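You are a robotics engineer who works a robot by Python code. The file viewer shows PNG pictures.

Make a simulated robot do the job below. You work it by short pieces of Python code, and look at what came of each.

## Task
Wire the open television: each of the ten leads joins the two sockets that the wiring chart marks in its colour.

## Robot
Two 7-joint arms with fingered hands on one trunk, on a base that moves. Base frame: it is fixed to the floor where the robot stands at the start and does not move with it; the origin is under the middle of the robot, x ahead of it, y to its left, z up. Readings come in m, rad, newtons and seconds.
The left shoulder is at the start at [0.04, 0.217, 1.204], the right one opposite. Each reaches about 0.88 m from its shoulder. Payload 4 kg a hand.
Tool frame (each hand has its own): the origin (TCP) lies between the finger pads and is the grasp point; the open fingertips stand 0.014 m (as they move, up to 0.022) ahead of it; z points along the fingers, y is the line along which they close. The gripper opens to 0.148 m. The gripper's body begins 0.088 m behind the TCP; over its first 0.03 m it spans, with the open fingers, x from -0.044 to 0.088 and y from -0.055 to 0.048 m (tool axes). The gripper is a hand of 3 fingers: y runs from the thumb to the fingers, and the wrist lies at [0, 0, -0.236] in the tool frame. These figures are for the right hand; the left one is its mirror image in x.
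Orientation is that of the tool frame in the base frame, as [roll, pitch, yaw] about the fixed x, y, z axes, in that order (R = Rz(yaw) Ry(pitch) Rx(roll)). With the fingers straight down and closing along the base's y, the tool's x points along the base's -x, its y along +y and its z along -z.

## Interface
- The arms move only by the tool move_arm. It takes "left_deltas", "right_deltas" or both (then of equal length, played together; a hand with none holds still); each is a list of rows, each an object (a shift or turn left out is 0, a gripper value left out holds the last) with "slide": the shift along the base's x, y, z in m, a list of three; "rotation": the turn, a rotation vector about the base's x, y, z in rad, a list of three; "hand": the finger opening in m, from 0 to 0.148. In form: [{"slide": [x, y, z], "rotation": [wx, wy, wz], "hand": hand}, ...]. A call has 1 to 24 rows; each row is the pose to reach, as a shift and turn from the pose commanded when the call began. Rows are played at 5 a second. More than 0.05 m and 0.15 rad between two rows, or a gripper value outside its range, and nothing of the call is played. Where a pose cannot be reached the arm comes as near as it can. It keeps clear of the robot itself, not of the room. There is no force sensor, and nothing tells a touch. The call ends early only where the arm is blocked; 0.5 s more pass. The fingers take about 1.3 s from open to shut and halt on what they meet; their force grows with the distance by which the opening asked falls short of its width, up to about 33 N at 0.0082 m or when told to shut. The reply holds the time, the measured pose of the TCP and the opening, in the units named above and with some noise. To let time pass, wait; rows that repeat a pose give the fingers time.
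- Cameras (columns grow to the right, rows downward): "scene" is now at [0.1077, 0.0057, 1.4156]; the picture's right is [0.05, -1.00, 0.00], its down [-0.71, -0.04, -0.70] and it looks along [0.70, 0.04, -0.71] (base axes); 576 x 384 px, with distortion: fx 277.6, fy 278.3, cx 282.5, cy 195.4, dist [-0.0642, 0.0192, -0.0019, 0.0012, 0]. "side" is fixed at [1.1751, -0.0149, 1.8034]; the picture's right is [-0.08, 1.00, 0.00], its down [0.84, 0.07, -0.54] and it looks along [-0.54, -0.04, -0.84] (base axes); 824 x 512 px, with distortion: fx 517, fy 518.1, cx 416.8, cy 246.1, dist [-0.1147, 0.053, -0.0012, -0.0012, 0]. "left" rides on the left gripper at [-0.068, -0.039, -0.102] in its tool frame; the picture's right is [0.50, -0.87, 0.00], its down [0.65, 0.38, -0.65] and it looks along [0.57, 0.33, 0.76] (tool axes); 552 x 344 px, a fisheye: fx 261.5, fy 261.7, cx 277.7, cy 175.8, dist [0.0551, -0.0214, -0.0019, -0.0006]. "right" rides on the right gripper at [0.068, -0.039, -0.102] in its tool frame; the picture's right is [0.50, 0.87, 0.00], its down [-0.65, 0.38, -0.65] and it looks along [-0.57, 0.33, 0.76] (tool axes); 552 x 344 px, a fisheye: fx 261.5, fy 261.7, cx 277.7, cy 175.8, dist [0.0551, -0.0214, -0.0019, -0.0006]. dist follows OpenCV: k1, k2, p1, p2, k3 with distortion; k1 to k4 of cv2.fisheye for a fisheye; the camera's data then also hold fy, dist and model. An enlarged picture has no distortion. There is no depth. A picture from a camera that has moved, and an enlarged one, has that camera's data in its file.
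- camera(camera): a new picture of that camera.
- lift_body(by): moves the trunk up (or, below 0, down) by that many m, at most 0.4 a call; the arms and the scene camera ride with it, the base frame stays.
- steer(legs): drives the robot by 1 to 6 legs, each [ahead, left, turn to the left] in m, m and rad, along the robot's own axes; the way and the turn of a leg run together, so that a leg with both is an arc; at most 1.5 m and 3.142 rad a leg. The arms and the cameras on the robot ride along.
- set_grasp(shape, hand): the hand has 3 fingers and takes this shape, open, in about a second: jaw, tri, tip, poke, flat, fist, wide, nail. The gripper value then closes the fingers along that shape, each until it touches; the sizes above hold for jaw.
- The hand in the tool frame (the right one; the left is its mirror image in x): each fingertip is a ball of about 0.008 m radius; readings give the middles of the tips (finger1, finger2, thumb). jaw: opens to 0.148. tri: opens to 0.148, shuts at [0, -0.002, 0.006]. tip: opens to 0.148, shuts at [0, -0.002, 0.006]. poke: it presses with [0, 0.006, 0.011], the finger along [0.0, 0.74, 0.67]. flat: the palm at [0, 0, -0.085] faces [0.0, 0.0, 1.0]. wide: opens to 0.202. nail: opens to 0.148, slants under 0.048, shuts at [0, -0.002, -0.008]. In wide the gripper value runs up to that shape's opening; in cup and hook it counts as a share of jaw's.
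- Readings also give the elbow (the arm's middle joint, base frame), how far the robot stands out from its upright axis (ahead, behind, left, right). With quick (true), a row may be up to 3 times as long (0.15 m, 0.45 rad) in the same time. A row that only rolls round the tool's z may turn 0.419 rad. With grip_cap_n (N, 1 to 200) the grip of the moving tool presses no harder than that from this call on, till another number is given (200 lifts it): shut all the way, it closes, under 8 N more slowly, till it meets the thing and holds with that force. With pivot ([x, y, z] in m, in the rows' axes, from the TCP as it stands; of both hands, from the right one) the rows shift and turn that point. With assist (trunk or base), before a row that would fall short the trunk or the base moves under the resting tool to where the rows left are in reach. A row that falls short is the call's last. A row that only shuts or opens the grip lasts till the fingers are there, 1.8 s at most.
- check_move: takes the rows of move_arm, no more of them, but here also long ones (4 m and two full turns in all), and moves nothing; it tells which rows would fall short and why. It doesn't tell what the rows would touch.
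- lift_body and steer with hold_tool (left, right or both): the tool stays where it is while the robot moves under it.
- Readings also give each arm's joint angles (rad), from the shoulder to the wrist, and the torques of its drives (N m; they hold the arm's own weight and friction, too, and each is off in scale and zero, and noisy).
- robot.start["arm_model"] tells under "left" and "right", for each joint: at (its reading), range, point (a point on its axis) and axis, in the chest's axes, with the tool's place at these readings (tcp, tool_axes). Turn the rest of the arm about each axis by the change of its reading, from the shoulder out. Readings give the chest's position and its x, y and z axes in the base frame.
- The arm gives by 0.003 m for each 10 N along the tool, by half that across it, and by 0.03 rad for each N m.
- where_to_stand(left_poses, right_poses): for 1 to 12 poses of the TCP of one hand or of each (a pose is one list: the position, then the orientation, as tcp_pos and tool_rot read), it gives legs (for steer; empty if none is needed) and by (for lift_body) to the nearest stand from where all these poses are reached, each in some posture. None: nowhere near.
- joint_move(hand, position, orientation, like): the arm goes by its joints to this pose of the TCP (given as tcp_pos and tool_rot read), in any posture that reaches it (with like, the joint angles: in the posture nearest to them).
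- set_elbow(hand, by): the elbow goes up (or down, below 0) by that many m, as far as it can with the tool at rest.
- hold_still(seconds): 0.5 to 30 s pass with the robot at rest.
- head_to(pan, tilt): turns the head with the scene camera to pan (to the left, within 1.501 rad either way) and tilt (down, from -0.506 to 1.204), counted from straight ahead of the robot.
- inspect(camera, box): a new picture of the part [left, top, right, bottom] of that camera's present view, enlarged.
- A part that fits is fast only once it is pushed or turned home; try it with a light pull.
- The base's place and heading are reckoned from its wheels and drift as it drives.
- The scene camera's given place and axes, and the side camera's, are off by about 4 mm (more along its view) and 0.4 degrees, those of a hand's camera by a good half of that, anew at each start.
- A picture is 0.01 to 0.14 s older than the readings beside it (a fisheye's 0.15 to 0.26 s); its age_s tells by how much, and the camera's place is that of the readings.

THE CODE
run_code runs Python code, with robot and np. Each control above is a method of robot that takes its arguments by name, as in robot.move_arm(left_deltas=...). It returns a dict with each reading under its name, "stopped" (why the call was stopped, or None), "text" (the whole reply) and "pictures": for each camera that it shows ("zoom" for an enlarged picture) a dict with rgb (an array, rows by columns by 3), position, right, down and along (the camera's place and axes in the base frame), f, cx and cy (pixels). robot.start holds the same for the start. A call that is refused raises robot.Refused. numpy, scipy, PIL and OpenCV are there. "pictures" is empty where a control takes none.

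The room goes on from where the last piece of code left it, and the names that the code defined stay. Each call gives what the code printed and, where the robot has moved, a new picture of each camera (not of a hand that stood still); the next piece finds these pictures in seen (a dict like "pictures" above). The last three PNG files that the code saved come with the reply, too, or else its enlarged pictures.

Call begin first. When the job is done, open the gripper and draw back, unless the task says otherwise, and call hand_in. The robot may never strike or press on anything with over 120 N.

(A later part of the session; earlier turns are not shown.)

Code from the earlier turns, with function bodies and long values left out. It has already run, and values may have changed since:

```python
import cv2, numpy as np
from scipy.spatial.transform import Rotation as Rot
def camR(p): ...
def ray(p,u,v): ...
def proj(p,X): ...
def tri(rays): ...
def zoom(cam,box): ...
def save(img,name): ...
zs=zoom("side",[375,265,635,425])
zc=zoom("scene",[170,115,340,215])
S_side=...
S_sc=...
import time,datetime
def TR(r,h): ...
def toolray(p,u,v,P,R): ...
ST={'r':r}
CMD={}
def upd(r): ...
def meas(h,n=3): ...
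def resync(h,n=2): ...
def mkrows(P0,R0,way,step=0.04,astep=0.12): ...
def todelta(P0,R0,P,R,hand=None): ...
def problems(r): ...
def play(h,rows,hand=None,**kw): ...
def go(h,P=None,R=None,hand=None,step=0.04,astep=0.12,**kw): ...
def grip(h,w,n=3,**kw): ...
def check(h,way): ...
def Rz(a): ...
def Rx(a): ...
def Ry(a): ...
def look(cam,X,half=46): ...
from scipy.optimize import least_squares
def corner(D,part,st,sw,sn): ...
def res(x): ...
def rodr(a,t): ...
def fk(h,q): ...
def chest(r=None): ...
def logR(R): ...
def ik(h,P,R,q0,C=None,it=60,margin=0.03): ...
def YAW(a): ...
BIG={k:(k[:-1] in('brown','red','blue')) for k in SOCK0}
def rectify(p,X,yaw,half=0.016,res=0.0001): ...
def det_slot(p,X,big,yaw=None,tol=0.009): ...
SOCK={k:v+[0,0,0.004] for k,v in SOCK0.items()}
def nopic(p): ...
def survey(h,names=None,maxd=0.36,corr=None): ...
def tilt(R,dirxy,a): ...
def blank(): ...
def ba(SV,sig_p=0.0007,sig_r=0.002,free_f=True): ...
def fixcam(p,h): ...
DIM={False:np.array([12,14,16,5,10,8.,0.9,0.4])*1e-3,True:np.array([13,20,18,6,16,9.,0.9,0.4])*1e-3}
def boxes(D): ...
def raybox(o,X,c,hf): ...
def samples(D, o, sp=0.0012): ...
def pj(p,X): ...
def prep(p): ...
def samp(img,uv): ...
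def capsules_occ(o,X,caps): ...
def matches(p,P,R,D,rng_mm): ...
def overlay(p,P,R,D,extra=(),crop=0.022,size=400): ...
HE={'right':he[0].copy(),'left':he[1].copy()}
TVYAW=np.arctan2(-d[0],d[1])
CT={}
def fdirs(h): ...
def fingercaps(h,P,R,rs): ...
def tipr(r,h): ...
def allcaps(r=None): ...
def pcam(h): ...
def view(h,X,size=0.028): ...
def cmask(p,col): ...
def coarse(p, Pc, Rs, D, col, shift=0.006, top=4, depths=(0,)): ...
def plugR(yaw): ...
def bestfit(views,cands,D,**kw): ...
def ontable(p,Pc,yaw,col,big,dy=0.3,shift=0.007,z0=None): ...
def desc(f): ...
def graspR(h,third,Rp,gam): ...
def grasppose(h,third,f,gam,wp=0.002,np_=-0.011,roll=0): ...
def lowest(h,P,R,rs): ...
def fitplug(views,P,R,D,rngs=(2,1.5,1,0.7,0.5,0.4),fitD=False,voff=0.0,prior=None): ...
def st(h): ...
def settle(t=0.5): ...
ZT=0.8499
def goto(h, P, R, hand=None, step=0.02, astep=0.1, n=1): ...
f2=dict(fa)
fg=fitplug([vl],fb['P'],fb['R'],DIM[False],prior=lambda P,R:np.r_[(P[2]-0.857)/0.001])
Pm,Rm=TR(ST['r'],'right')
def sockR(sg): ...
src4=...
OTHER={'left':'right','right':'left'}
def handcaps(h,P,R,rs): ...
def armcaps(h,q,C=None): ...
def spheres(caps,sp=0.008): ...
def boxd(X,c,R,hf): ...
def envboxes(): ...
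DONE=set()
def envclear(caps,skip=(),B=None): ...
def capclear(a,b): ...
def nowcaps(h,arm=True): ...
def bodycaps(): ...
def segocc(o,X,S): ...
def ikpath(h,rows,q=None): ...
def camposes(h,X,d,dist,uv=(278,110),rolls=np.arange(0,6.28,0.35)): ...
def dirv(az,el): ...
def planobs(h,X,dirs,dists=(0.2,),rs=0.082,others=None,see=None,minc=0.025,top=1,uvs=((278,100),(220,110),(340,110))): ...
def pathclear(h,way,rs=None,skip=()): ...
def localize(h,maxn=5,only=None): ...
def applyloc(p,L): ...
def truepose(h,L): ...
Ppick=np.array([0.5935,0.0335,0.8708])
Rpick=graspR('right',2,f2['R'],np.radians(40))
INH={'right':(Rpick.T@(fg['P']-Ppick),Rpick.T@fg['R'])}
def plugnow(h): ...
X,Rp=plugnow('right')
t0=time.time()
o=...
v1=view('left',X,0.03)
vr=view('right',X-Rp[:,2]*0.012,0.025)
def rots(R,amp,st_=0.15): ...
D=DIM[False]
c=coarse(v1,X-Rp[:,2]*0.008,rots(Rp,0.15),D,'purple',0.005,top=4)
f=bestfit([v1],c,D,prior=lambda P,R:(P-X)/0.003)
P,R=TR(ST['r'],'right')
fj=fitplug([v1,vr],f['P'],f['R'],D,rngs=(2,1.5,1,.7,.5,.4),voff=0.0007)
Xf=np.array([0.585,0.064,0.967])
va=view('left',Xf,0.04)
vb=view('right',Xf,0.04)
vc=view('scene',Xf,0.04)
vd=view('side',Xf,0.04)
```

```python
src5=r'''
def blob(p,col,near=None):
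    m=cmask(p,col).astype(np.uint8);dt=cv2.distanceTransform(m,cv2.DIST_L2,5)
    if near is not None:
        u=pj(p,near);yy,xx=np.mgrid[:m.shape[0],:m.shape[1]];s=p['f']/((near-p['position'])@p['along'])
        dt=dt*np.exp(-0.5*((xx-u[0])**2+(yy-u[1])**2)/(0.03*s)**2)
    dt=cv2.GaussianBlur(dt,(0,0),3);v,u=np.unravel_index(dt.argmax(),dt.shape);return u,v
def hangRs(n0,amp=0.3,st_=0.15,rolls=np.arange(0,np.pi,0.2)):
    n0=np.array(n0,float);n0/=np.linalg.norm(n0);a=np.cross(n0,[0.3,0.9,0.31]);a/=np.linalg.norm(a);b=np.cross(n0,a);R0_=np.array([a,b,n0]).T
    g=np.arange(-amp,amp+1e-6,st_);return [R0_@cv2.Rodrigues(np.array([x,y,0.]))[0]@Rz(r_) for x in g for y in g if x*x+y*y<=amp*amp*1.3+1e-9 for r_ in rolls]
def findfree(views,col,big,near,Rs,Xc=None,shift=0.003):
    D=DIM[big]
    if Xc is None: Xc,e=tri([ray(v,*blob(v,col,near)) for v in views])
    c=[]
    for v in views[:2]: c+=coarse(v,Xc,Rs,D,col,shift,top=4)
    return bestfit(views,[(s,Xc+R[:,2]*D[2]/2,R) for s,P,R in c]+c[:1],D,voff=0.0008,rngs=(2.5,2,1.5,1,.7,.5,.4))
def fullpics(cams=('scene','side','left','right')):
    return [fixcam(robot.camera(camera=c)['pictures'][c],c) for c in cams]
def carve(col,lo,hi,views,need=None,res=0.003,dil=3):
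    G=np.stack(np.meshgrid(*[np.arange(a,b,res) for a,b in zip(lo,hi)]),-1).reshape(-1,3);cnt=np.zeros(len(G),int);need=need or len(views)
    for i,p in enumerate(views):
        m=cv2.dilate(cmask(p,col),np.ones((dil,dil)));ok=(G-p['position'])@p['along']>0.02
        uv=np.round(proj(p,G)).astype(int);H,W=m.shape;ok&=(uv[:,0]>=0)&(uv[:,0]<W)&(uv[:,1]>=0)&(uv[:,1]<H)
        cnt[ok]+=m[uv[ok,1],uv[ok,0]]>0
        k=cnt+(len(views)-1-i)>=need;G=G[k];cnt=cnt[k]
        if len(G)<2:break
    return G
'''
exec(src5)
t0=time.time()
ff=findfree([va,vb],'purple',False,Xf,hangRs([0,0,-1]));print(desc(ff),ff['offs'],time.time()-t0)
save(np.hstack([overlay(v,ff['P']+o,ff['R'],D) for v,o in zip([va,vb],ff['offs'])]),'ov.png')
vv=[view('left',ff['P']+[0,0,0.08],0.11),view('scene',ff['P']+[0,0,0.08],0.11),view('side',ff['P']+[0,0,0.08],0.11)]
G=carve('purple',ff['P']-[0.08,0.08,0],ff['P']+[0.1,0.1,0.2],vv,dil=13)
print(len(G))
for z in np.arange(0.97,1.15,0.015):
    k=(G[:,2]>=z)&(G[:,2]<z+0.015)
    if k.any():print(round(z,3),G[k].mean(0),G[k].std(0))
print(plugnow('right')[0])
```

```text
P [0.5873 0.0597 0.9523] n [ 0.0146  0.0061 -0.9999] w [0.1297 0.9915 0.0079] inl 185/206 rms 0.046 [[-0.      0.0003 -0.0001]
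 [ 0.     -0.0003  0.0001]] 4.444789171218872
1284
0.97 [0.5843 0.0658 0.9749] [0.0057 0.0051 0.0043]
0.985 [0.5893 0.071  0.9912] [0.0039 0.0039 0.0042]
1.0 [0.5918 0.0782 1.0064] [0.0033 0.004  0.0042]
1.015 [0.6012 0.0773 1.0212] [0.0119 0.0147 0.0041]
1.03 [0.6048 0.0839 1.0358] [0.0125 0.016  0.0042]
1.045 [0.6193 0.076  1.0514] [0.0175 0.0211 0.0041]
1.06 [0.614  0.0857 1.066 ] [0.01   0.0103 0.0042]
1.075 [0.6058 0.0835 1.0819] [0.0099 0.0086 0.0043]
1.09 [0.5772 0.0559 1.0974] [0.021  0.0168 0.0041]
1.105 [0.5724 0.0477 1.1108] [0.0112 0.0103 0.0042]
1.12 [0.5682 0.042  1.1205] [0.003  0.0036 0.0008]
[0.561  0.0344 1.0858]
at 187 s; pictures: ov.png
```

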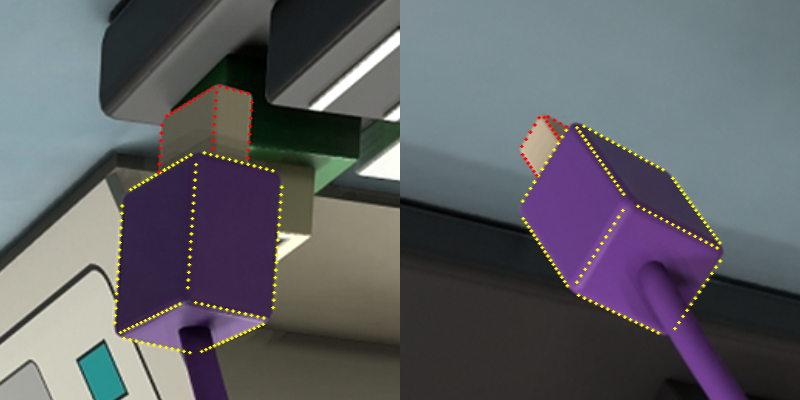

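```python
def pnp_fix(p,pts):
    def mk(x):
        q=dict(p);dR=cv2.Rodrigues(x[3:])[0];q['position']=p['position']+x[:3];q['right'],q['down'],q['along']=(dR@camR(p)).T;return q
    s=least_squares(lambda x:np.r_[np.concatenate([proj(mk(x),SOCK[k])-uv for k,uv in pts.items()])/0.5,x[:3]/0.005,x[3:]/0.008],np.zeros(6),x_scale=0.001)
    print(s.x*1000,np.std(s.fun[:-6])*0.5);return mk(s.x)
zs2=pnp_fix(zs,S_side);zc2=pnp_fix(zc,S_sc)
O=(SOCK['teal2']+SOCK['black2'])/2;O[2]=0;RV=Rz(TVYAW)
def tvc(X): return RV.T@(X-O)
for k in SOCK: print(k,np.round(tvc(SOCK[k])*1000,1)[:2],end='; ')
print()
for n,a,b in [('knobR',(190,60),(437,256)),('knobL',(558,63),(148,260)),('spkR near +y',(258,45),(385,270)),('spkR far -y',(122,83),(486,247)),('spkL near -y',(487,48),(205,275)),('spkL far +y',(628,85),(97,255)),
  ('cap',(661,174),(105,187)),('trafo',(582,217),(172,162)),('cap2',(497,180),(219,192)),('cap3',(514,180),(208,192)),('can near +y',(136,217),(468,170)),('can far -y',(86,294),(490,140)),('chip',(231,203),(404,182)),
  ('board main near+y',(332,128),(331,226)),('board pow near-y',(443,129),(248,229)),('plate far +y',(765,454),(103,104)),('frame near -y',(45,47),(551,293))]:
    X,e=tri([ray(zs2,*a),ray(zc2,*b)]);print(n,np.round(tvc(X)*1000,1),round(e[0]*1000,1))
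```

```text
[ 8.563   0.8996 -0.5357 -3.1038  7.6778 -0.8049] 0.5034607082427991
[-3.2912  0.1153  8.8097 -7.9593 -0.8038 -2.6677] 0.5472088377044486
black2 [  -0.  -195.7]; purple2 [ -0.  -55.2]; green2 [-0.  55.2]; teal2 [ -0.  195.7]; black1 [  63.2 -174.6]; teal1 [  63.2 -132.5]; purple1 [ 63.2 -90.3]; green1 [ 63.2 -48.2]; brown2 [60.2  5. ]; brown1 [ 63.2 115.4]; red2 [115.3 -48.3]; red1 [115.4  58.1]; blue1 [ 165.5 -110.5]; yellow2 [165.6 -48.2]; yellow1 [165.6  58.2]; orange1 [167.7 115.4]; pink1 [145.6 172.7]; orange2 [ 222.6 -180.6]; blue2 [222.8 -20.2]; pink2 [223.  150.7]; 
knobR [   0.  -120.6  891.3] 0.0
knobL [  0.6 120.7 890.2] 0.5
spkR near +y [-13.1 -76.  888.4] 0.6
spkR far -y [  15.  -164.5  887. ] 0.6
spkL near -y [-12.8  74.6 885.5] 1.7
spkL far +y [ 13.6 166.2 884.5] 0.9
cap [ 84.8 169.8 901. ] 0.2
trafo [115.5 114.7 904.8] 0.5
cap2 [ 85.7  69.7 893.1] 0.2
cap3 [ 85.8  79.9 893.3] 0.1
can near +y [ 112.  -156.2  894.6] 0.6
can far -y [ 161.  -184.1  892.4] 1.4
chip [100.7 -97.  890.4] 0.3
board main near+y [ 46.3 -30.5 885.6] 0.4
board pow near-y [ 45.8  41.7 883.7] 0.2
plate far +y [249.6 206.5 877.9] 0.2
frame near -y [ -22.5 -217.1  867.9] 0.4
at 187 s; pictures: none, as the robot has not moved
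```

```python
src6=r'''
def envboxes():
    Rv=Rz(TVYAW);O=(SOCK['teal2']+SOCK['black2'])/2;O[2]=0
    def tb(n,x0,x1,y0,y1,z): return (n,O+Rv@np.array([(x0+x1)/2,(y0+y1)/2,(z+850)/2])/1000,Rv,np.array([x1-x0,y1-y0,z-850])/2000)
    Rc=Rz(0.046)@Ry(0.53)
    B=[('table',np.array([0.72,-0.13,ZT-0.02]),Rz(0.115),np.array([0.285,0.64,0.02])),
      tb('frame',-25,267,-222,222,868),tb('plate',24,250,-207,207,878),tb('main',45,186,-190,-31,885),tb('power',45,186,41,190,885),tb('timing',205,242,-56,77,885),
      tb('spkR',-14,14,-166,-75,888),tb('spkL',-14,14,75,166,888),tb('knobR',-10,10,-131,-111,891),tb('knobL',-10,10,111,131,891),
      tb('cap',75,95,160,180,901),tb('trafo',101,130,96,134,905),tb('caps',81,91,65,85,893.5),tb('can',111,161,-185,-155,894),tb('chip',100,132,-133,-97,890),
      ('chart',np.array([0.77,-0.372,0.982]),Rc,np.array([0.006,0.218,0.158])),
      ('chartbk',np.array([0.83,-0.37,0.93]),Rz(0.046),np.array([0.06,0.15,0.1]))]
    B+=[(k,SOCK[k]-[0,0,0.008],Rv,np.array([0.010,0.011,0.008]) if BIG[k] else np.array([0.007,0.008,0.008])) for k in SOCK]
    B+=[('plug_'+k,SOCK[k]+[0,0,0.009],Rv,np.array([0.0065,0.010 if BIG[k] else 0.007,0.009])) for k in DONE]
    return B
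def inspose(h,k,sg,dz=0.0):
    Rp=sockR(sg);R=Rp@INH[h][1].T;return SOCK[k]+[0,0,dz]-R@INH[h][0],R
def flip(f):
    g=dict(f);g['R']=f['R']@Rz(np.pi);return g
def grasp2(h,third,f,gam,wp=0.0,np_=-0.011,roll=0,sink=0.002):
    D=f['D'];Rp=f['R']@Rz(roll);R=graspR(h,third,Rp,gam);th=D[0] if abs(np.sin(roll))<0.5 else D[1];r_=(th/2+0.008-sink)/0.866
    pin=f['P']+Rp@np.array([0,wp,np_])
    return pin+R@(fdirs(h)[third]*0.5*r_-np.array([0,0,0.006])),R
'''
exec(src6)
rs=tipr(ST['r'],'right')
for k in['purple1','purple2']:
    P,R=inspose('right',k,-1);print(k,envclear(handcaps('right',P,R,rs),skip=(k,)),envclear(handcaps('right',P,R,rs)),ik('right',P,R,ST['r']['right_joint angles']))
cab=np.array([[0.587,0.06,0.968],[0.589,0.071,0.991],[0.594,0.079,1.006],[0.603,0.088,1.03],[0.612,0.092,1.05],[0.614,0.086,1.066],[0.606,0.0835,1.082],[0.577,0.056,1.105]])
cc=[(a,b,0.002) for a,b in zip(cab[1:],cab[2:])]
for third in(0,2):
  for roll in(0,np.pi/2,-np.pi/2):
    for g in(25,30,35,40):
        P,R=grasp2('left',third,ff,np.radians(g),roll=roll);hc=handcaps('left',P,R,0.024)
        print(third,round(roll,2),g,R[:,2],'cable %.3f'%capclear(hc,cc),'right %.3f'%capclear(hc,nowcaps('right')),ikpath('left',mkrows(*TR(ST['r'],'left'),[(P,R)],0.1,0.3))[1])
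```

```text
purple1 (-0.0044, 'teal1') (-0.0044, 'teal1') (array([ 1.2304,  0.4529, -1.251 ,  1.2589, -1.9294,  1.4622,  1.9024]), True)
purple2 (0.0034, 'spkR') (-0.0019, 'purple2') (array([ 1.1731,  0.4967, -1.2517,  1.5776, -2.042 ,  1.4218,  2.1958]), True)
0 0 25 [-0.0416 -0.4135 -0.9096] cable -0.014 right 0.033 True
0 0 30 [-0.0522 -0.4905 -0.8699] cable -0.007 right 0.043 True
0 0 35 [-0.0624 -0.5637 -0.8236] cable -0.002 right 0.054 True
0 0 40 [-0.0722 -0.6327 -0.7711] cable 0.004 right 0.064 True
0 1.57 25 [-0.4058  0.0604 -0.912 ] cable -0.009 right 0.009 True
0 1.57 30 [-0.4831  0.0702 -0.8728] cable -0.003 right 0.020 True
0 1.57 35 [-0.5567  0.0794 -0.8269] cable 0.002 right 0.031 True
0 1.57 40 [-0.6261  0.0881 -0.7748] cable 0.007 right 0.042 True
0 -1.57 25 [ 0.4323 -0.0493 -0.9004] cable 0.009 right -0.010 True
0 -1.57 30 [ 0.5084 -0.0596 -0.8591] cable 0.013 right -0.002 True
0 -1.57 35 [ 0.5806 -0.0694 -0.8112] cable 0.013 right 0.008 True
0 -1.57 40 [ 0.6485 -0.0787 -0.7571] cable 0.013 right 0.019 False
2 0 25 [-0.0416 -0.4135 -0.9096] cable -0.014 right 0.033 True
2 0 30 [-0.0522 -0.4905 -0.8699] cable -0.007 right 0.043 True
2 0 35 [-0.0624 -0.5637 -0.8236] cable -0.002 right 0.054 True
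2 0 40 [-0.0722 -0.6327 -0.7711] cable 0.004 right 0.064 True
2 1.57 25 [-0.4058  0.0604 -0.912 ] cable -0.009 right 0.009 True
2 1.57 30 [-0.4831  0.0702 -0.8728] cable -0.003 right 0.020 True
2 1.57 35 [-0.5567  0.0794 -0.8269] cable 0.002 right 0.031 True
2 1.57 40 [-0.6261  0.0881 -0.7748] cable 0.007 right 0.042 True
2 -1.57 25 [ 0.4323 -0.0493 -0.9004] cable 0.009 right -0.010 False
2 -1.57 30 [ 0.5084 -0.0596 -0.8591] cable 0.013 right -0.002 False
2 -1.57 35 [ 0.5806 -0.0694 -0.8112] cable 0.013 right 0.008 False
2 -1.57 40 [ 0.6485 -0.0787 -0.7571] cable 0.013 right 0.019 False
at 187 s; pictures: none, as the robot has not moved
```

```python
Pc,Rc=CMD['right']
Rn=Rz(-0.35)@rodr(np.array([np.cos(TVYAW),np.sin(TVYAW),0]),0.55)@Rc
way=[(np.array([0.59,0.02,1.14]),Rn)]
print(Rn[:,2],pathclear('right',way),check('right',way))
go('left',CMD['left'][0]+[0,0.04,0],step=0.02)
go('right',*way[0],step=0.012,astep=0.06);settle(1.5);st('right')
Xf=np.array([0.62,0.07,0.98])
va=view('left',Xf,0.06);vb=view('side',Xf,0.06);vc=view('scene',Xf,0.06)
Xc,e=tri([ray(v,*blob(v,'purple')) for v in(va,vb,vc)]);print(Xc,e)
save(np.hstack([cv2.resize(va['rgb'],(384,384)),vc['rgb']]),'ov.png')
```

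```text
[ 0.2484  0.8829 -0.3985] {'ik': True, 'env': (0.2158, 'purple2'), 'other': 0.0633, 'arm': (0.1511, 'table'), 'q': array([ 1.03,  0.75, -0.73,  2.27, -2.07,  1.18,  2.96])} every row is in reach
right fingertips at the last pose, as now bent (base frame): [[0.582, 0.029, 1.141], [0.603, 0.024, 1.142], [0.59, 0.022, 1.133]]
right tcp [0.5889, 0.0195, 1.1373] q [1.026, 0.75, -0.719, 2.295, -2.094, 1.194, 2.971] elbow [0.4699, -0.4151, 1.0834] w 0.0072 tips r [0.0115 0.0135 0.0048]
[0.6212 0.0435 1.0101] [0.00023815822749434447, 0.0013729112247441609, 0.0013663531602978508]
at 193 s; pictures: scene, right, left, side, ov.png
```

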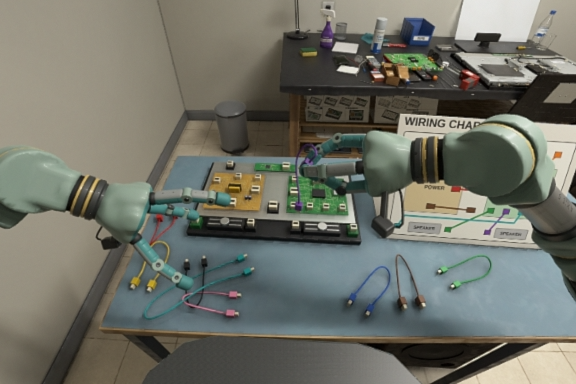

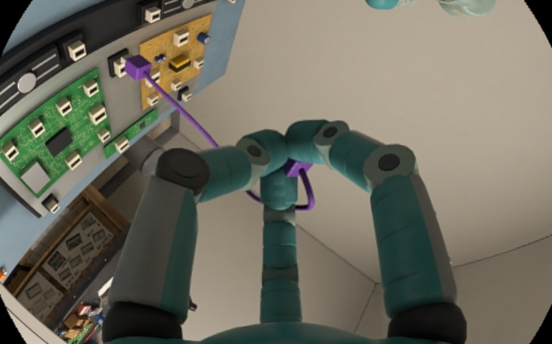

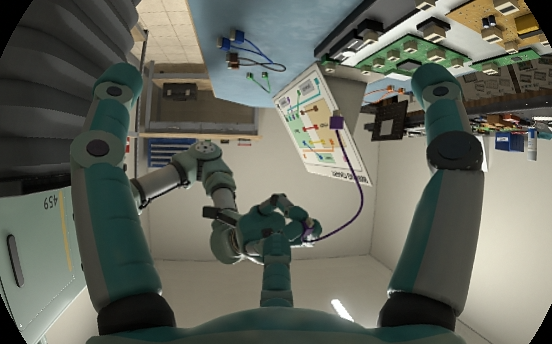

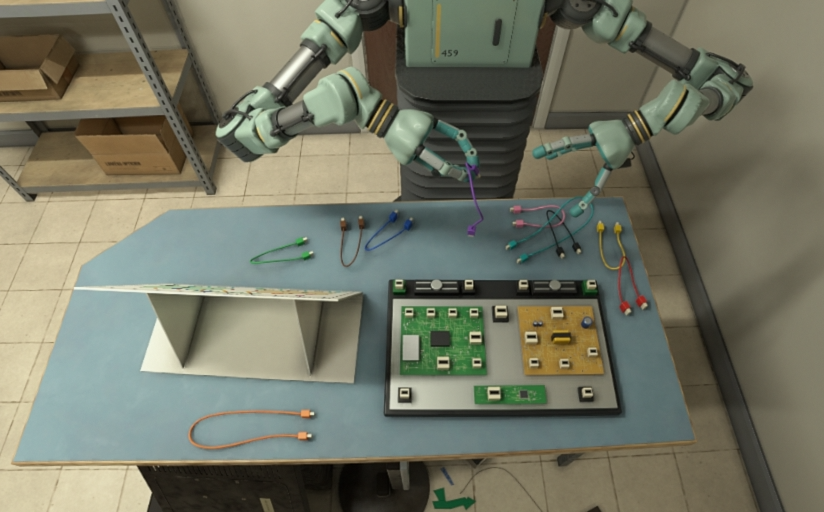

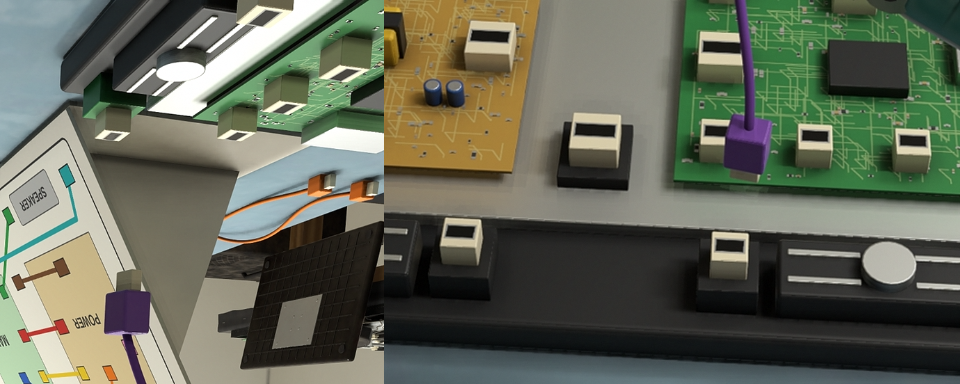

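```python
def calfixed(cam):
    p=robot.camera(camera=cam)['pictures'][cam];H,W=p['rgb'].shape[:2];ob=[];p1=fixcam(p,cam)
    for k in SOCK:
        if k in DONE: continue
        u,v=proj(p1,SOCK[k]);z=zoom(cam,[u-W/12,v-H/12,u+W/12,v+H/12]);b=det_slot(fixcam(z,cam),SOCK[k],BIG[k],tol=0.012)
        if b: ob.append((k,nopic(z),b['uv']))
    def res(x):
        HE[cam]=np.r_[x,0];return np.r_[np.concatenate([pj(fixcam(z,cam),SOCK[k])-uv for k,z,uv in ob])/0.3,x[:3]/0.005,x[3:]/0.008]
    s=least_squares(res,np.zeros(6),x_scale=0.001,loss='soft_l1');HE[cam]=np.r_[s.x,0]
    print(cam,len(ob),s.x*1000,np.std(s.fun[:-6])*0.3)
calfixed('side');calfixed('scene')
_view=view
def view(h,X,size=0.028):
    z=_view(h,X,size)
    return z if h in('left','right') else fixcam(z,h)
va=view('left',Xc,0.03);vb=view('right',Xc,0.03)
ff=findfree([va,vb],'purple',False,Xc,hangRs([0,0,-1]));print(desc(ff),ff['offs'])
save(np.hstack([overlay(v,ff['P']+o,ff['R'],D) for v,o in zip([va,vb],ff['offs'])]),'ov.png')
def cable(col,X,cams=('left','scene','side'),ext=0.1,up=0.2,need=None):
    vv=[view(c,X+[0,0,up*0.4],max(ext,up*0.6)) for c in cams]
    return carve(col,X-[ext,ext,0.01],X+[ext,ext,up],vv,dil=5,res=0.002,need=need)
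G=cable('purple',ff['P'])
for z in np.arange(ff['P'][2]+0.02,ff['P'][2]+0.19,0.015):
    k=(G[:,2]>=z)&(G[:,2]<z+0.015)
    if k.any():print(round(z,3),k.sum(),G[k].mean(0),G[k].std(0))
print(plugnow('right')[0])
```

```text
side 20 [-1.7851  1.6907 -1.9196  1.5308  0.0468  0.8381] 0.19691234540305277
scene 13 [ 1.0425 -2.6103 -5.4236  1.1041  5.2968 -1.7837] 0.1224309175508163
P [0.6227 0.0413 1.0019] n [-0.0091  0.01   -0.9999] w [0.1133 0.9935 0.0089] inl 175/197 rms 0.045 [[-0.0003 -0.0004  0.0002]
 [ 0.0003  0.0004 -0.0002]]
1.022 34 [0.6251 0.0424 1.0274] [0.0033 0.0023 0.0058]
1.037 43 [0.6322 0.0436 1.0438] [0.0025 0.0014 0.0039]
1.052 52 [0.6391 0.0473 1.0593] [0.0027 0.0016 0.0047]
1.067 53 [0.6456 0.0496 1.0729] [0.0026 0.0015 0.0037]
1.082 68 [0.6631 0.0397 1.0904] [0.0052 0.0082 0.003 ]
1.097 44 [0.6592 0.0508 1.1041] [0.0021 0.0016 0.0039]
1.112 57 [0.6599 0.0453 1.1193] [0.002  0.0024 0.0046]
1.127 90 [0.6447 0.037  1.1354] [0.0202 0.0033 0.0042]
1.142 246 [0.6167 0.0298 1.1476] [0.0224 0.0039 0.0043]
1.157 95 [0.6085 0.0217 1.1616] [0.0098 0.0029 0.0024]
[0.5938 0.0355 1.1344]
at 193 s; pictures: ov.png
```

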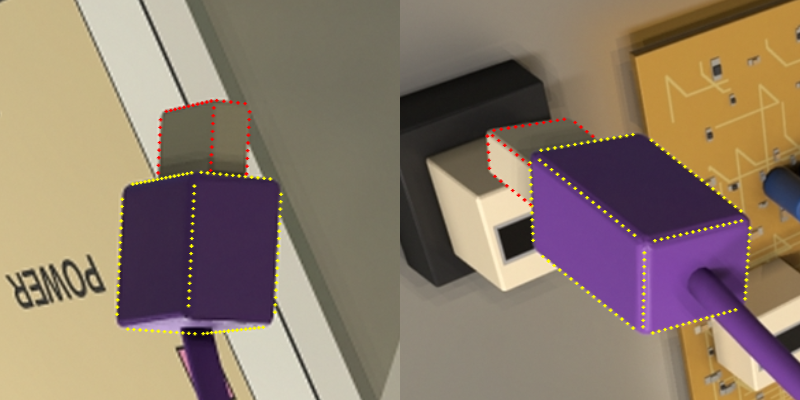

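```python
def cablecaps(G,P): return [(g,g,0.001) for g in G[np.linalg.norm(G-P,axis=1)>0.03][::3]]
cc=cablecaps(G,ff['P'])
for third in(0,2):
    for g in(20,25,30):
        P,R=grasp2('left',third,ff,np.radians(g),np_=-0.0115);hc=handcaps('left',P,R,0.024)
        Pi,Ri=SOCK['purple1']+sockR(1)@ff['R'].T@(P-ff['P']),sockR(1)@ff['R'].T@R
        print(third,g,R[:,2],'cable %.3f'%capclear(hc,cc),'right %.3f'%capclear(hc,nowcaps('right')),ikpath('left',mkrows(*TR(ST['r'],'left'),[(P,R),(Pi,Ri)],0.1,0.3))[0][-1],envclear(handcaps('left',Pi,Ri,[0.014 if i!=third else 0.007 for i in range(3)]),skip=('purple1',)),R@CT['left'][0])
```

```text
0 20 [-0.0473 -0.3304 -0.9426] cable -0.009 right 0.013 [ 1.3477  0.1465 -1.3769  1.059  -2.085   1.5909 -0.1451] (0.0031, 'green1') [0.0762 0.0647 0.0831]
0 25 [-0.0562 -0.4108 -0.91  ] cable -0.005 right 0.024 [ 1.3044  0.185  -1.3183  1.0882 -2.0546  1.5446 -0.1614] (0.0003, 'green1') [0.077  0.0717 0.0764]
0 30 [-0.0646 -0.4881 -0.8704] cable 0.001 right 0.034 [ 1.2608  0.2179 -1.2643  1.1083 -2.0143  1.4975 -0.1864] (-0.0029, 'green1') [0.0776 0.0781 0.0692]
2 20 [-0.0473 -0.3304 -0.9426] cable -0.009 right 0.013 [ 1.2831  0.1287 -1.2317  1.0587 -2.2552  1.7034  1.893 ] (0.0031, 'green1') [-0.0598  0.0777  0.0854]
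2 25 [-0.0562 -0.4108 -0.91  ] cable -0.005 right 0.024 [ 1.2438  0.1649 -1.1825  1.088  -2.2099  1.6502  1.8829] (0.0003, 'green1') [-0.0591  0.0848  0.0789]
2 30 [-0.0646 -0.4881 -0.8704] cable 0.001 right 0.034 [ 1.2035  0.1958 -1.135   1.1081 -2.1591  1.5978  1.8636] (-0.0029, 'green1') [-0.0584  0.0912  0.0719]
at 193 s; pictures: none, as the robot has not moved
```

```python
GAM=np.radians(25)
P,R=grasp2('left',2,ff,GAM,np_=-0.0115);out=ff['R'][:,1].copy()
way=[(P+out*0.10,R),(P+out*0.035,R)]
print(pathclear('left',way,rs=0.025),check('left',way))
grip('left',0.034,grip_cap_n=10)
go('left',*way[0],step=0.03);print(goto('left',*way[1],step=0.015))
def refit(f,col,cams=('left','right'),big=False,shift=0.005):
    vs=[view(c,f['P']-f['R'][:,2]*0.004,0.028) for c in cams];D=f['D']
    c=[(0,f['P'],f['R'])]
    for v in vs: c+=coarse(v,f['P']-f['R'][:,2]*D[2]/2,[f['R']@Rz(a) for a in(-.2,-.1,0,.1,.2)],D,col,shift,top=1)
    g=bestfit(vs,c,D,voff=0.0008,rngs=(2.5,2,1.5,1,.7,.5,.4));print(desc(g),g['offs'].ravel()*1000)
    g['views']=vs;return g
def show(g,name='ov.png',size=400,crop=0.022): save(np.hstack([overlay(v,g['P']+o,g['R'],g['D'],size=size,crop=crop) for v,o in zip(g['views'],g['offs'])]),name)
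g=refit(ff,'purple');show(g)
```

```text
{'ik': True, 'env': (0.0983, 'green2'), 'other': 0.0575, 'arm': (0.1799, 'table'), 'q': array([ 1.34,  0.45, -1.14,  1.66, -2.11,  1.91,  1.93])} every row is in reach
left fingertips at the last pose, as now bent (base frame): [[0.551, 0.051, 1.03], [0.692, 0.035, 1.029], [0.634, 0.155, 0.978]]
(True, array([-1.3252, -1.0423, -1.6427]))
P [0.6227 0.0412 1.002 ] n [-0.0103  0.0082 -0.9999] w [0.1179 0.993  0.0069] inl 163/174 rms 0.043 [-0.1218 -0.4792  0.3848  0.1219  0.4788 -0.3848]
at 202 s; pictures: scene, left, side, ov.png
```

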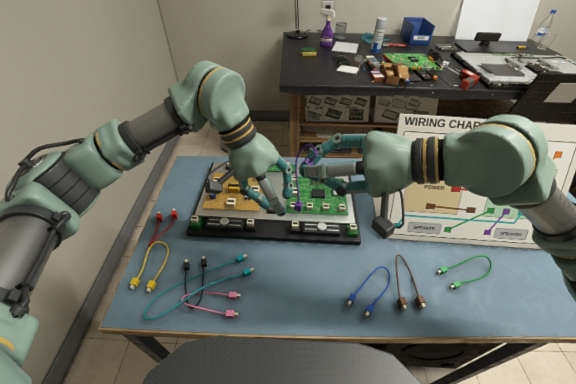

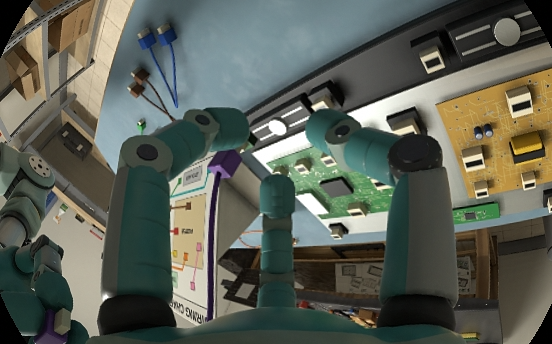

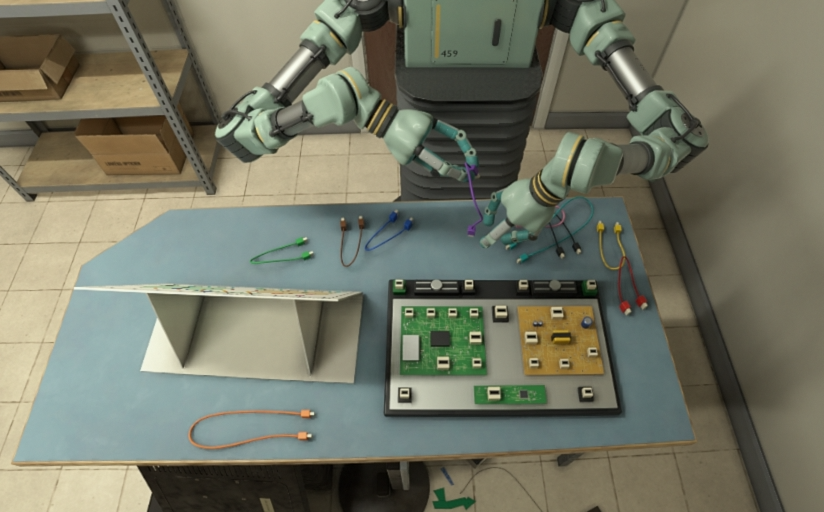

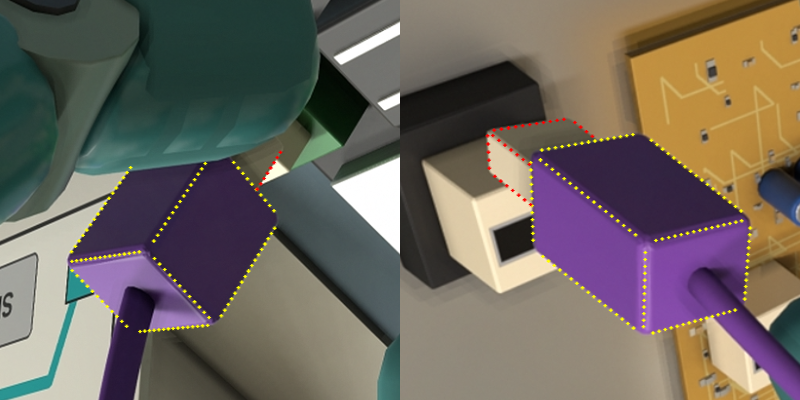

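```python
def tp(h,maxn=3):
    L=localize(h,maxn);return truepose(h,L),L
(P0,R0_),L=tp('left',4);print(L['ks'],L['rms'],L['x']*1000)
C0=CMD['left'][0].copy();M0=TR(ST['r'],'left')[0]
t0=time.time()
for d in [(0,0,0),(0,0,1),(0,0,2),(0,0,3),(0,0,2),(1,0,2),(2,0,2),(1,0,2),(1,1,2),(1,2,2),(1,1,2),(1,1,7),(1,1,2)]:
    go('left',C0+np.array(d)*1e-3);m1=TR(ST['r'],'left')[0];settle()
    L=localize('left',3);Pt,Rt=truepose('left',L)
    print(d,'read0',np.round((m1-M0)*1000,2),'read',np.round((TR(ST['r'],'left')[0]-M0)*1000,2),'true',np.round((Pt-P0)*1000,2),np.round(logR(Rt@R0_.T)*1000,1),ST['r']['chest position'])
print(time.time()-t0);blank()
```

```text
['green2', 'red1', 'yellow1'] 0.01174212409387749 [-0.0105 -0.1642 -0.461  -0.1702  0.7738 -0.7734]
(0, 0, 0) read0 [0.1 0.  0. ] read [0.1 0.  0.1] true [ 0.16 -0.02  0.06] [ 0.  -0.4 -0.1] [0.1462, 0.0094, 1.2057]
(0, 0, 1) read0 [0.1 0.1 0.1] read [1.1 0.2 0.8] true [0.68 0.36 0.31] [ 0.  -0.7  0.4] [0.1462, 0.0094, 1.2057]
(0, 0, 2) read0 [ 1.3 -0.6  2.8] read [ 1.3 -0.7  2.9] true [ 1.19 -0.19  3.  ] [ 0.  -3.4  0.1] [0.1462, 0.0094, 1.2057]
(0, 0, 3) read0 [ 1.2 -0.7  2.9] read [2.5 0.9 3.5] true [3.02 0.77 4.39] [ 0.1 -0.3  0.4] [0.1462, 0.0094, 1.2057]
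(0, 0, 2) read0 [3.1 0.9 1.1] read [3.2 0.9 0.9] true [3.46 1.31 1.51] [ 0.2 -0.2  0.1] [0.1462, 0.0094, 1.2057]
(1, 0, 2) read0 [3.2 0.8 0.9] read [3.2 0.8 1. ] true [3.49 1.12 1.62] [ 0.2 -0.3  0.1] [0.1462, 0.0094, 1.2057]
(2, 0, 2) read0 [3.2 0.9 3. ] read [3.4 0.9 3.1] true [2.96 1.14 2.94] [0.  0.6 1.5] [0.1463, 0.0094, 1.2057]
(1, 0, 2) read0 [3.4 0.8 3.1] read [3.3 0.8 3.1] true [2.89 1.   2.99] [-0.   0.7  1.6] [0.1462, 0.0094, 1.2057]
(1, 1, 2) read0 [2.7 1.1 2.8] read [1.6 0.2 2. ] true [ 1.08 -0.73  1.76] [-0.2 -0.9 -0.6] [0.1463, 0.0094, 1.2057]
(1, 2, 2) read0 [3.  3.  2.7] read [3.  3.1 2.9] true [3.77 3.27 3.7 ] [-0.  -2.4  1.2] [0.1462, 0.0094, 1.2057]
(1, 1, 2) read0 [3.  3.1 2.9] read [3.3 2.6 2.6] true [4.04 2.82 3.38] [ 0.2 -0.4  1.2] [0.1462, 0.0094, 1.2057]
(1, 1, 7) read0 [2.3 2.2 8.5] read [2.2 2.3 8.5] true [2.48 2.5  9.33] [-0.  -2.   0.4] [0.1463, 0.0094, 1.2057]
(1, 1, 2) read0 [3.  2.  2.1] read [3.  2.1 1.8] true [3.42 1.57 2.63] [-0.3 -1.7  0.2] [0.1463, 0.0094, 1.2057]
94.73363494873047
at 215 s; pictures: scene, side, blank.png
```

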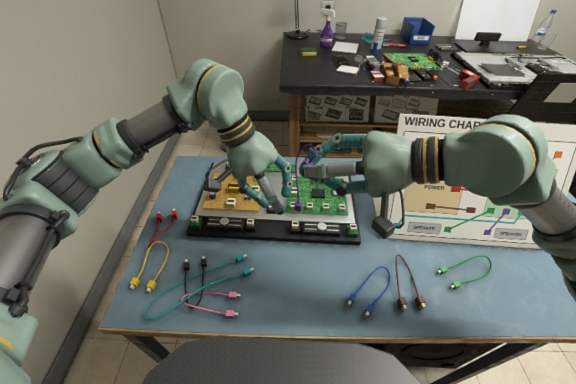

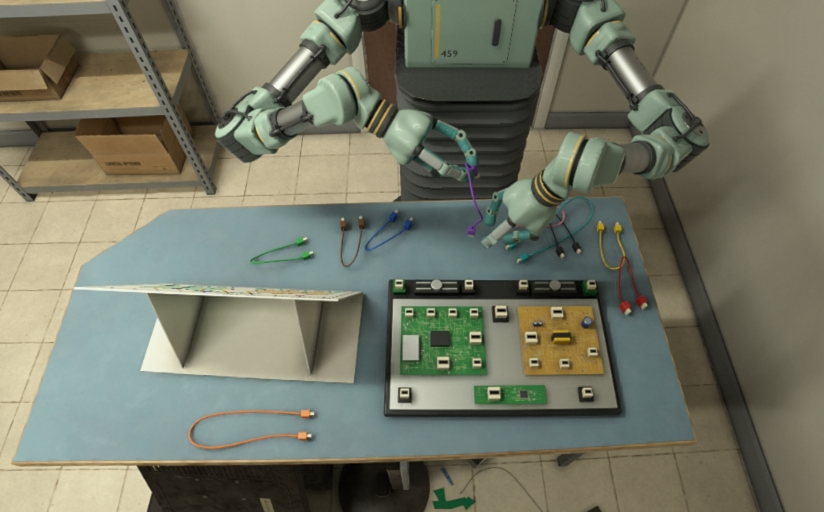

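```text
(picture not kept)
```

```python
P,R=grasp2('left',2,g,GAM,np_=-0.0115)
print(goto('left',P,R,step=0.006,n=0));settle(1.0)
g2=refit(g,'purple');show(g2)
P2,R2=grasp2('left',2,g2,GAM,np_=-0.0115);Pm,Rm=TR(ST['r'],'left');print((P2-Pm)*1000,logR(R2@Rm.T))
```

```text
(True, array([-0.13  , -0.3719,  2.0154]))
P [0.6254 0.0379 0.9984] n [-0.0366 -0.0288 -0.9989] w [ 0.1218  0.992  -0.033 ] inl 89/141 rms 0.052 [ 0.6094  0.5473 -0.1816 -0.5866 -0.5395  0.1524]
[ 3.3517 -2.4138 -5.9709] [-0.039   0.0256 -0.0073]
at 219 s; pictures: scene, left, side, ov.png
```

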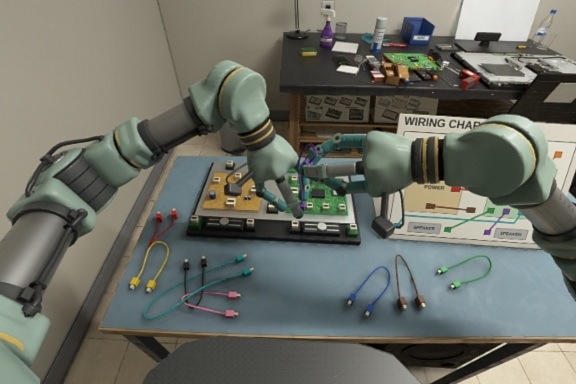

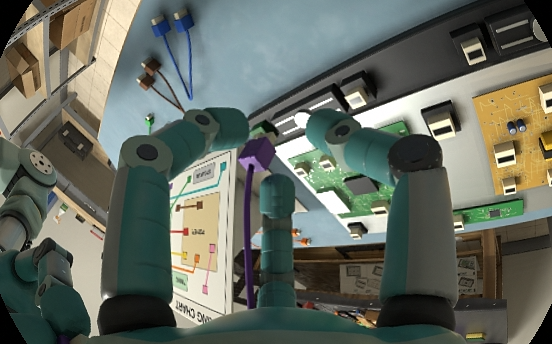

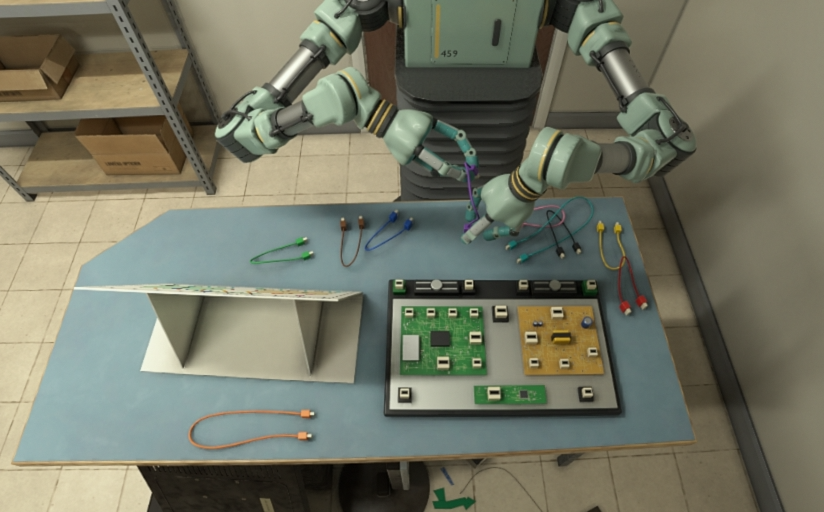

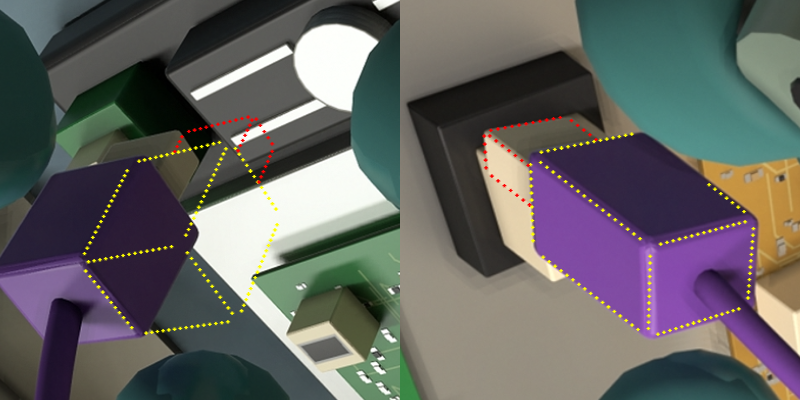

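```python
def refind(X,col,big=False,cams=('left','right'),Rs=None,size=0.03):
    vs=[view(c,X,size) for c in cams]
    g=findfree(vs,col,big,X,Rs if Rs is not None else hangRs([0,0,-1],0.15));g['views']=vs;print(desc(g),g['offs'].ravel()*1000);return g
g2=refind(g['P']+[0,-0.006,0.006],'purple');show(g2)
if g2['R'][1,1]<0:g2=flip(g2)
P2,R2=grasp2('left',2,g2,GAM,np_=-0.0115);Pm,Rm=TR(ST['r'],'left');print((P2-Pm)*1000,logR(R2@Rm.T))
vv=[view(c,g2['P']+[0,0,0.08],0.1) for c in('scene','side','right')]
save(np.hstack([vv[0]['rgb'],cv2.resize(vv[1]['rgb'],(618,384)),cv2.resize(vv[2]['rgb'],(384,384))]),'ov2.png')
```

```text
P [0.6226 0.036  1.0014] n [-0.0252 -0.0212 -0.9995] w [ 0.1238  0.992  -0.0242] inl 109/135 rms 0.051 [ 0.6072  0.7236 -0.2363 -0.6085 -0.7225  0.2374]
[ 0.4711 -4.4333 -2.8535] [-0.0315  0.0142 -0.0091]
at 219 s; pictures: ov.png, ov2.png
```

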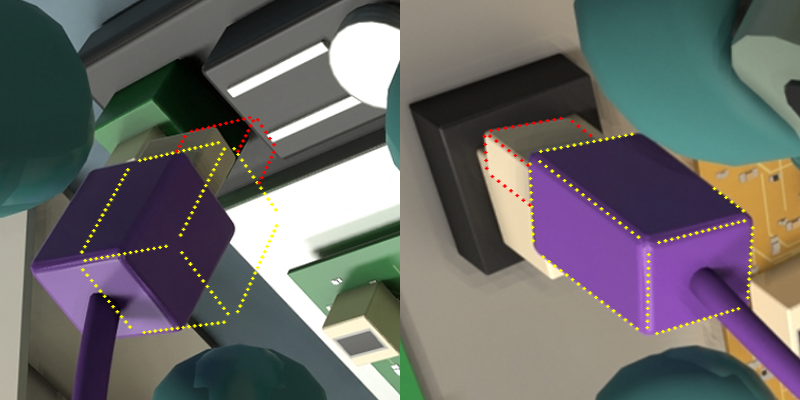

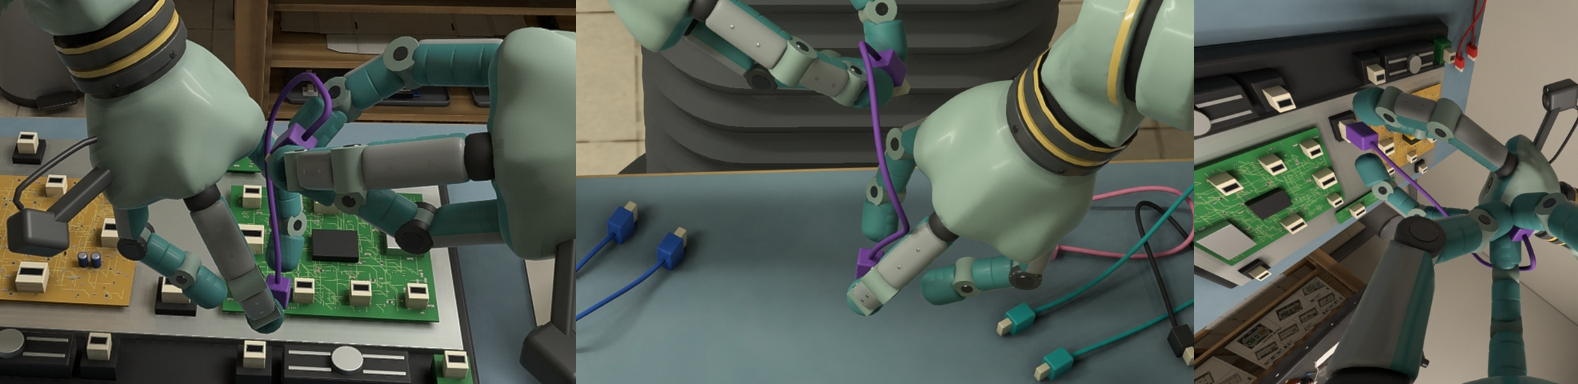

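```python
def findfree(views,col,big,near,Rs,Xc=None,shift=0.005):
    D=DIM[big]
    if Xc is None: Xc,e=tri([ray(v,*blob(v,col,near)) for v in views])
    per=[coarse(v,Xc,Rs,D,col,shift,top=10000) for v in views];ds=[{id(R):(s,P) for s,P,R in c} for c in per];c=[]
    for R in Rs:
        e=[d[id(R)] for d in ds]
        X,er=tri([(v['position'],(P-v['position'])/np.linalg.norm(P-v['position'])) for v,(s,P) in zip(views,e)])
        c.append((sum(s for s,P in e)-100*max(0,max(er)-0.001),X,R))
    c.sort(key=lambda a:-a[0])
    return bestfit(views,c[:5],D,voff=0.0008,rngs=(2.5,2,1.5,1,.7,.5,.4))
settle(3.0)
g2=refind(g['P']+[0,-0.006,0.006],'purple');show(g2)
if g2['R'][1,1]<0:g2=flip(g2)
P2,R2=grasp2('left',2,g2,GAM,np_=-0.0115);Pm,Rm=TR(ST['r'],'left');print((P2-Pm)*1000,logR(R2@Rm.T))
```

```text
P [0.621  0.0336 1.0034] n [-0.0082  0.0013 -1.    ] w [0.1146 0.9934 0.0004] inl 164/187 rms 0.049 [ 0.1671 -0.6441  0.3172 -0.1672  0.644  -0.3171]
[-1.5551 -7.1028 -0.7035] [-0.0087 -0.0027  0.0002]
at 222 s; pictures: scene, side, ov.png
```

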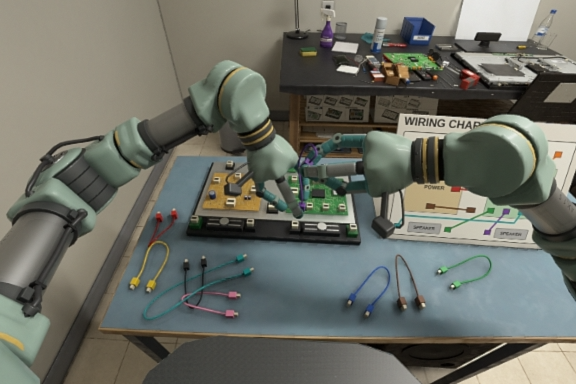

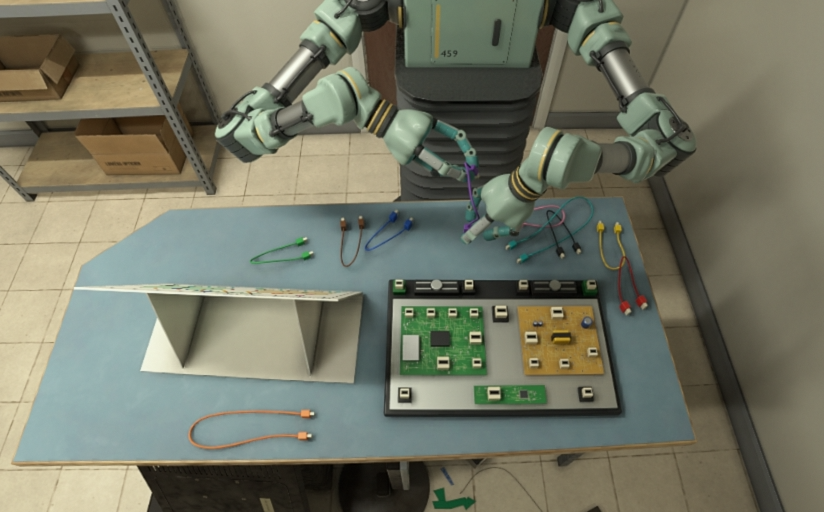

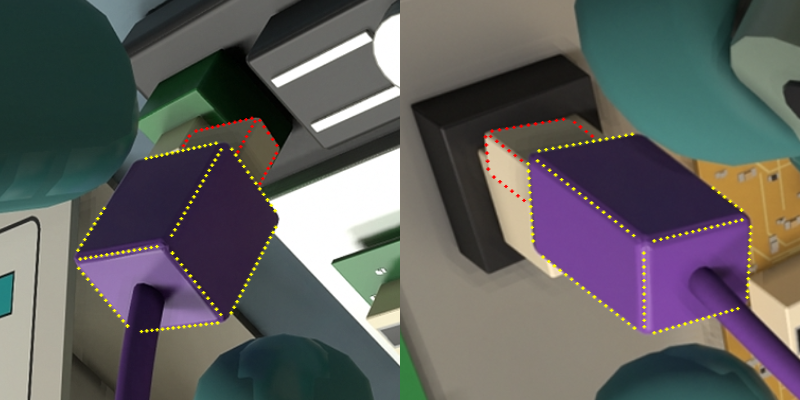

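```python
GAM=np.radians(27)
gt=dict(g);gt['P']=(g['P']+np.array([-0.0005,-0.002,0.0005]));gt['R']=Rz(0.17)@g['R']
P,R=grasp2('left',2,gt,GAM,np_=-0.0115)
print(capclear(handcaps('left',P,R,0.025),nowcaps('right')))
print(goto('left',P,R,step=0.006,astep=0.04,n=0));settle(2.0)
g2=refind(g['P']+[0,-0.003,0.006],'purple');show(g2)
if g2['R'][1,1]<0:g2=flip(g2)
def pinchin(h,third,f,th=0.012):
    P,R=TR(ST['r'],h);r_=(th/2+0.006)/0.866
    return f['R'].T@(P-R@(fdirs(h)[third]*0.5*r_-np.array([0,0,0.006]))-f['P'])*1000
print(pinchin('left',2,g2))
```

```text
0.02412519357663915
(True, array([ 0.6496,  0.9679, -0.5774]))
P [0.6228 0.0369 0.9994] n [-0.0076 -0.001  -1.    ] w [ 0.1128  0.9936 -0.0018] inl 162/177 rms 0.052 [ 0.2716 -0.9739  0.0165 -0.2733  0.9743 -0.0147]
[  0.4181   3.069  -14.0246]
at 226 s; pictures: scene, left, side, ov.png
```

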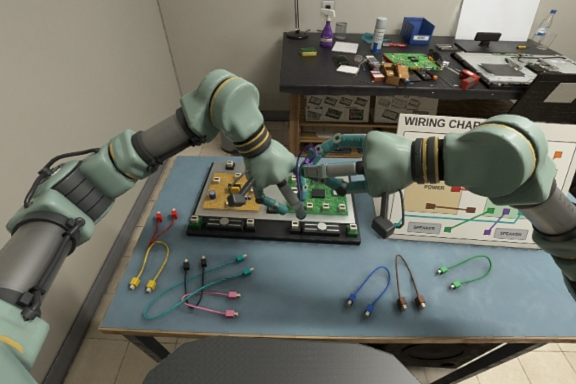

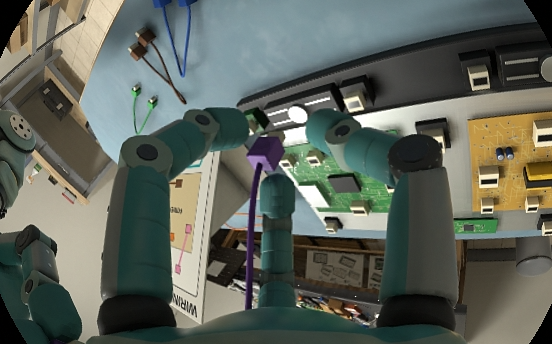

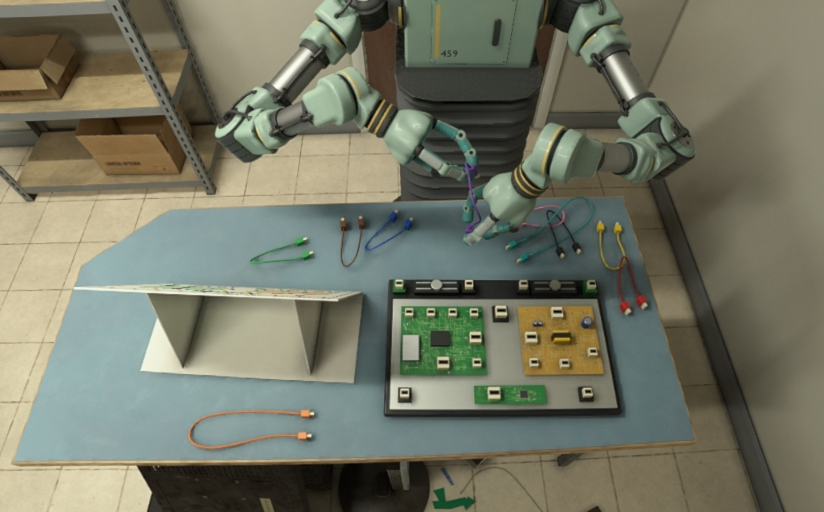

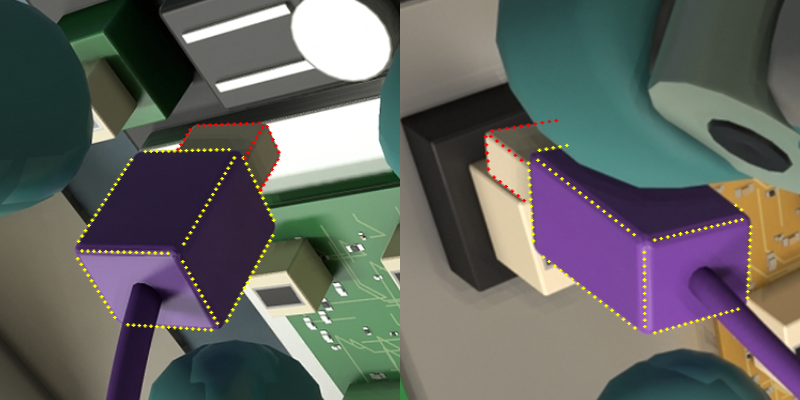

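```python
gt=dict(g2);gt['P']=g2['P']+g2['offs'][0];gt['R']=Rz(0.22)@g2['R']
P,R=grasp2('left',2,gt,np.radians(28),np_=-0.0115)
print(goto('left',P,R,step=0.004,astep=0.04,n=0));settle(2.0)
g3=refit(g2,'purple');show(g3)
if g3['R'][1,1]<0:g3=flip(g3)
gt=dict(g3);gt['P']=g3['P']+g3['offs'][0]
print(pinchin('left',2,gt))
```

```text
(True, array([-1.7392,  0.0811,  0.207 ]))
P [0.6227 0.0369 0.9994] n [-0.0047  0.0009 -1.    ] w [0.118  0.993  0.0003] inl 151/160 rms 0.051 [ 0.1285 -0.9565 -0.0661 -0.129   0.957   0.0667]
[  1.3752  -0.0965 -11.7715]
at 229 s; pictures: scene, left, side, ov.png
```

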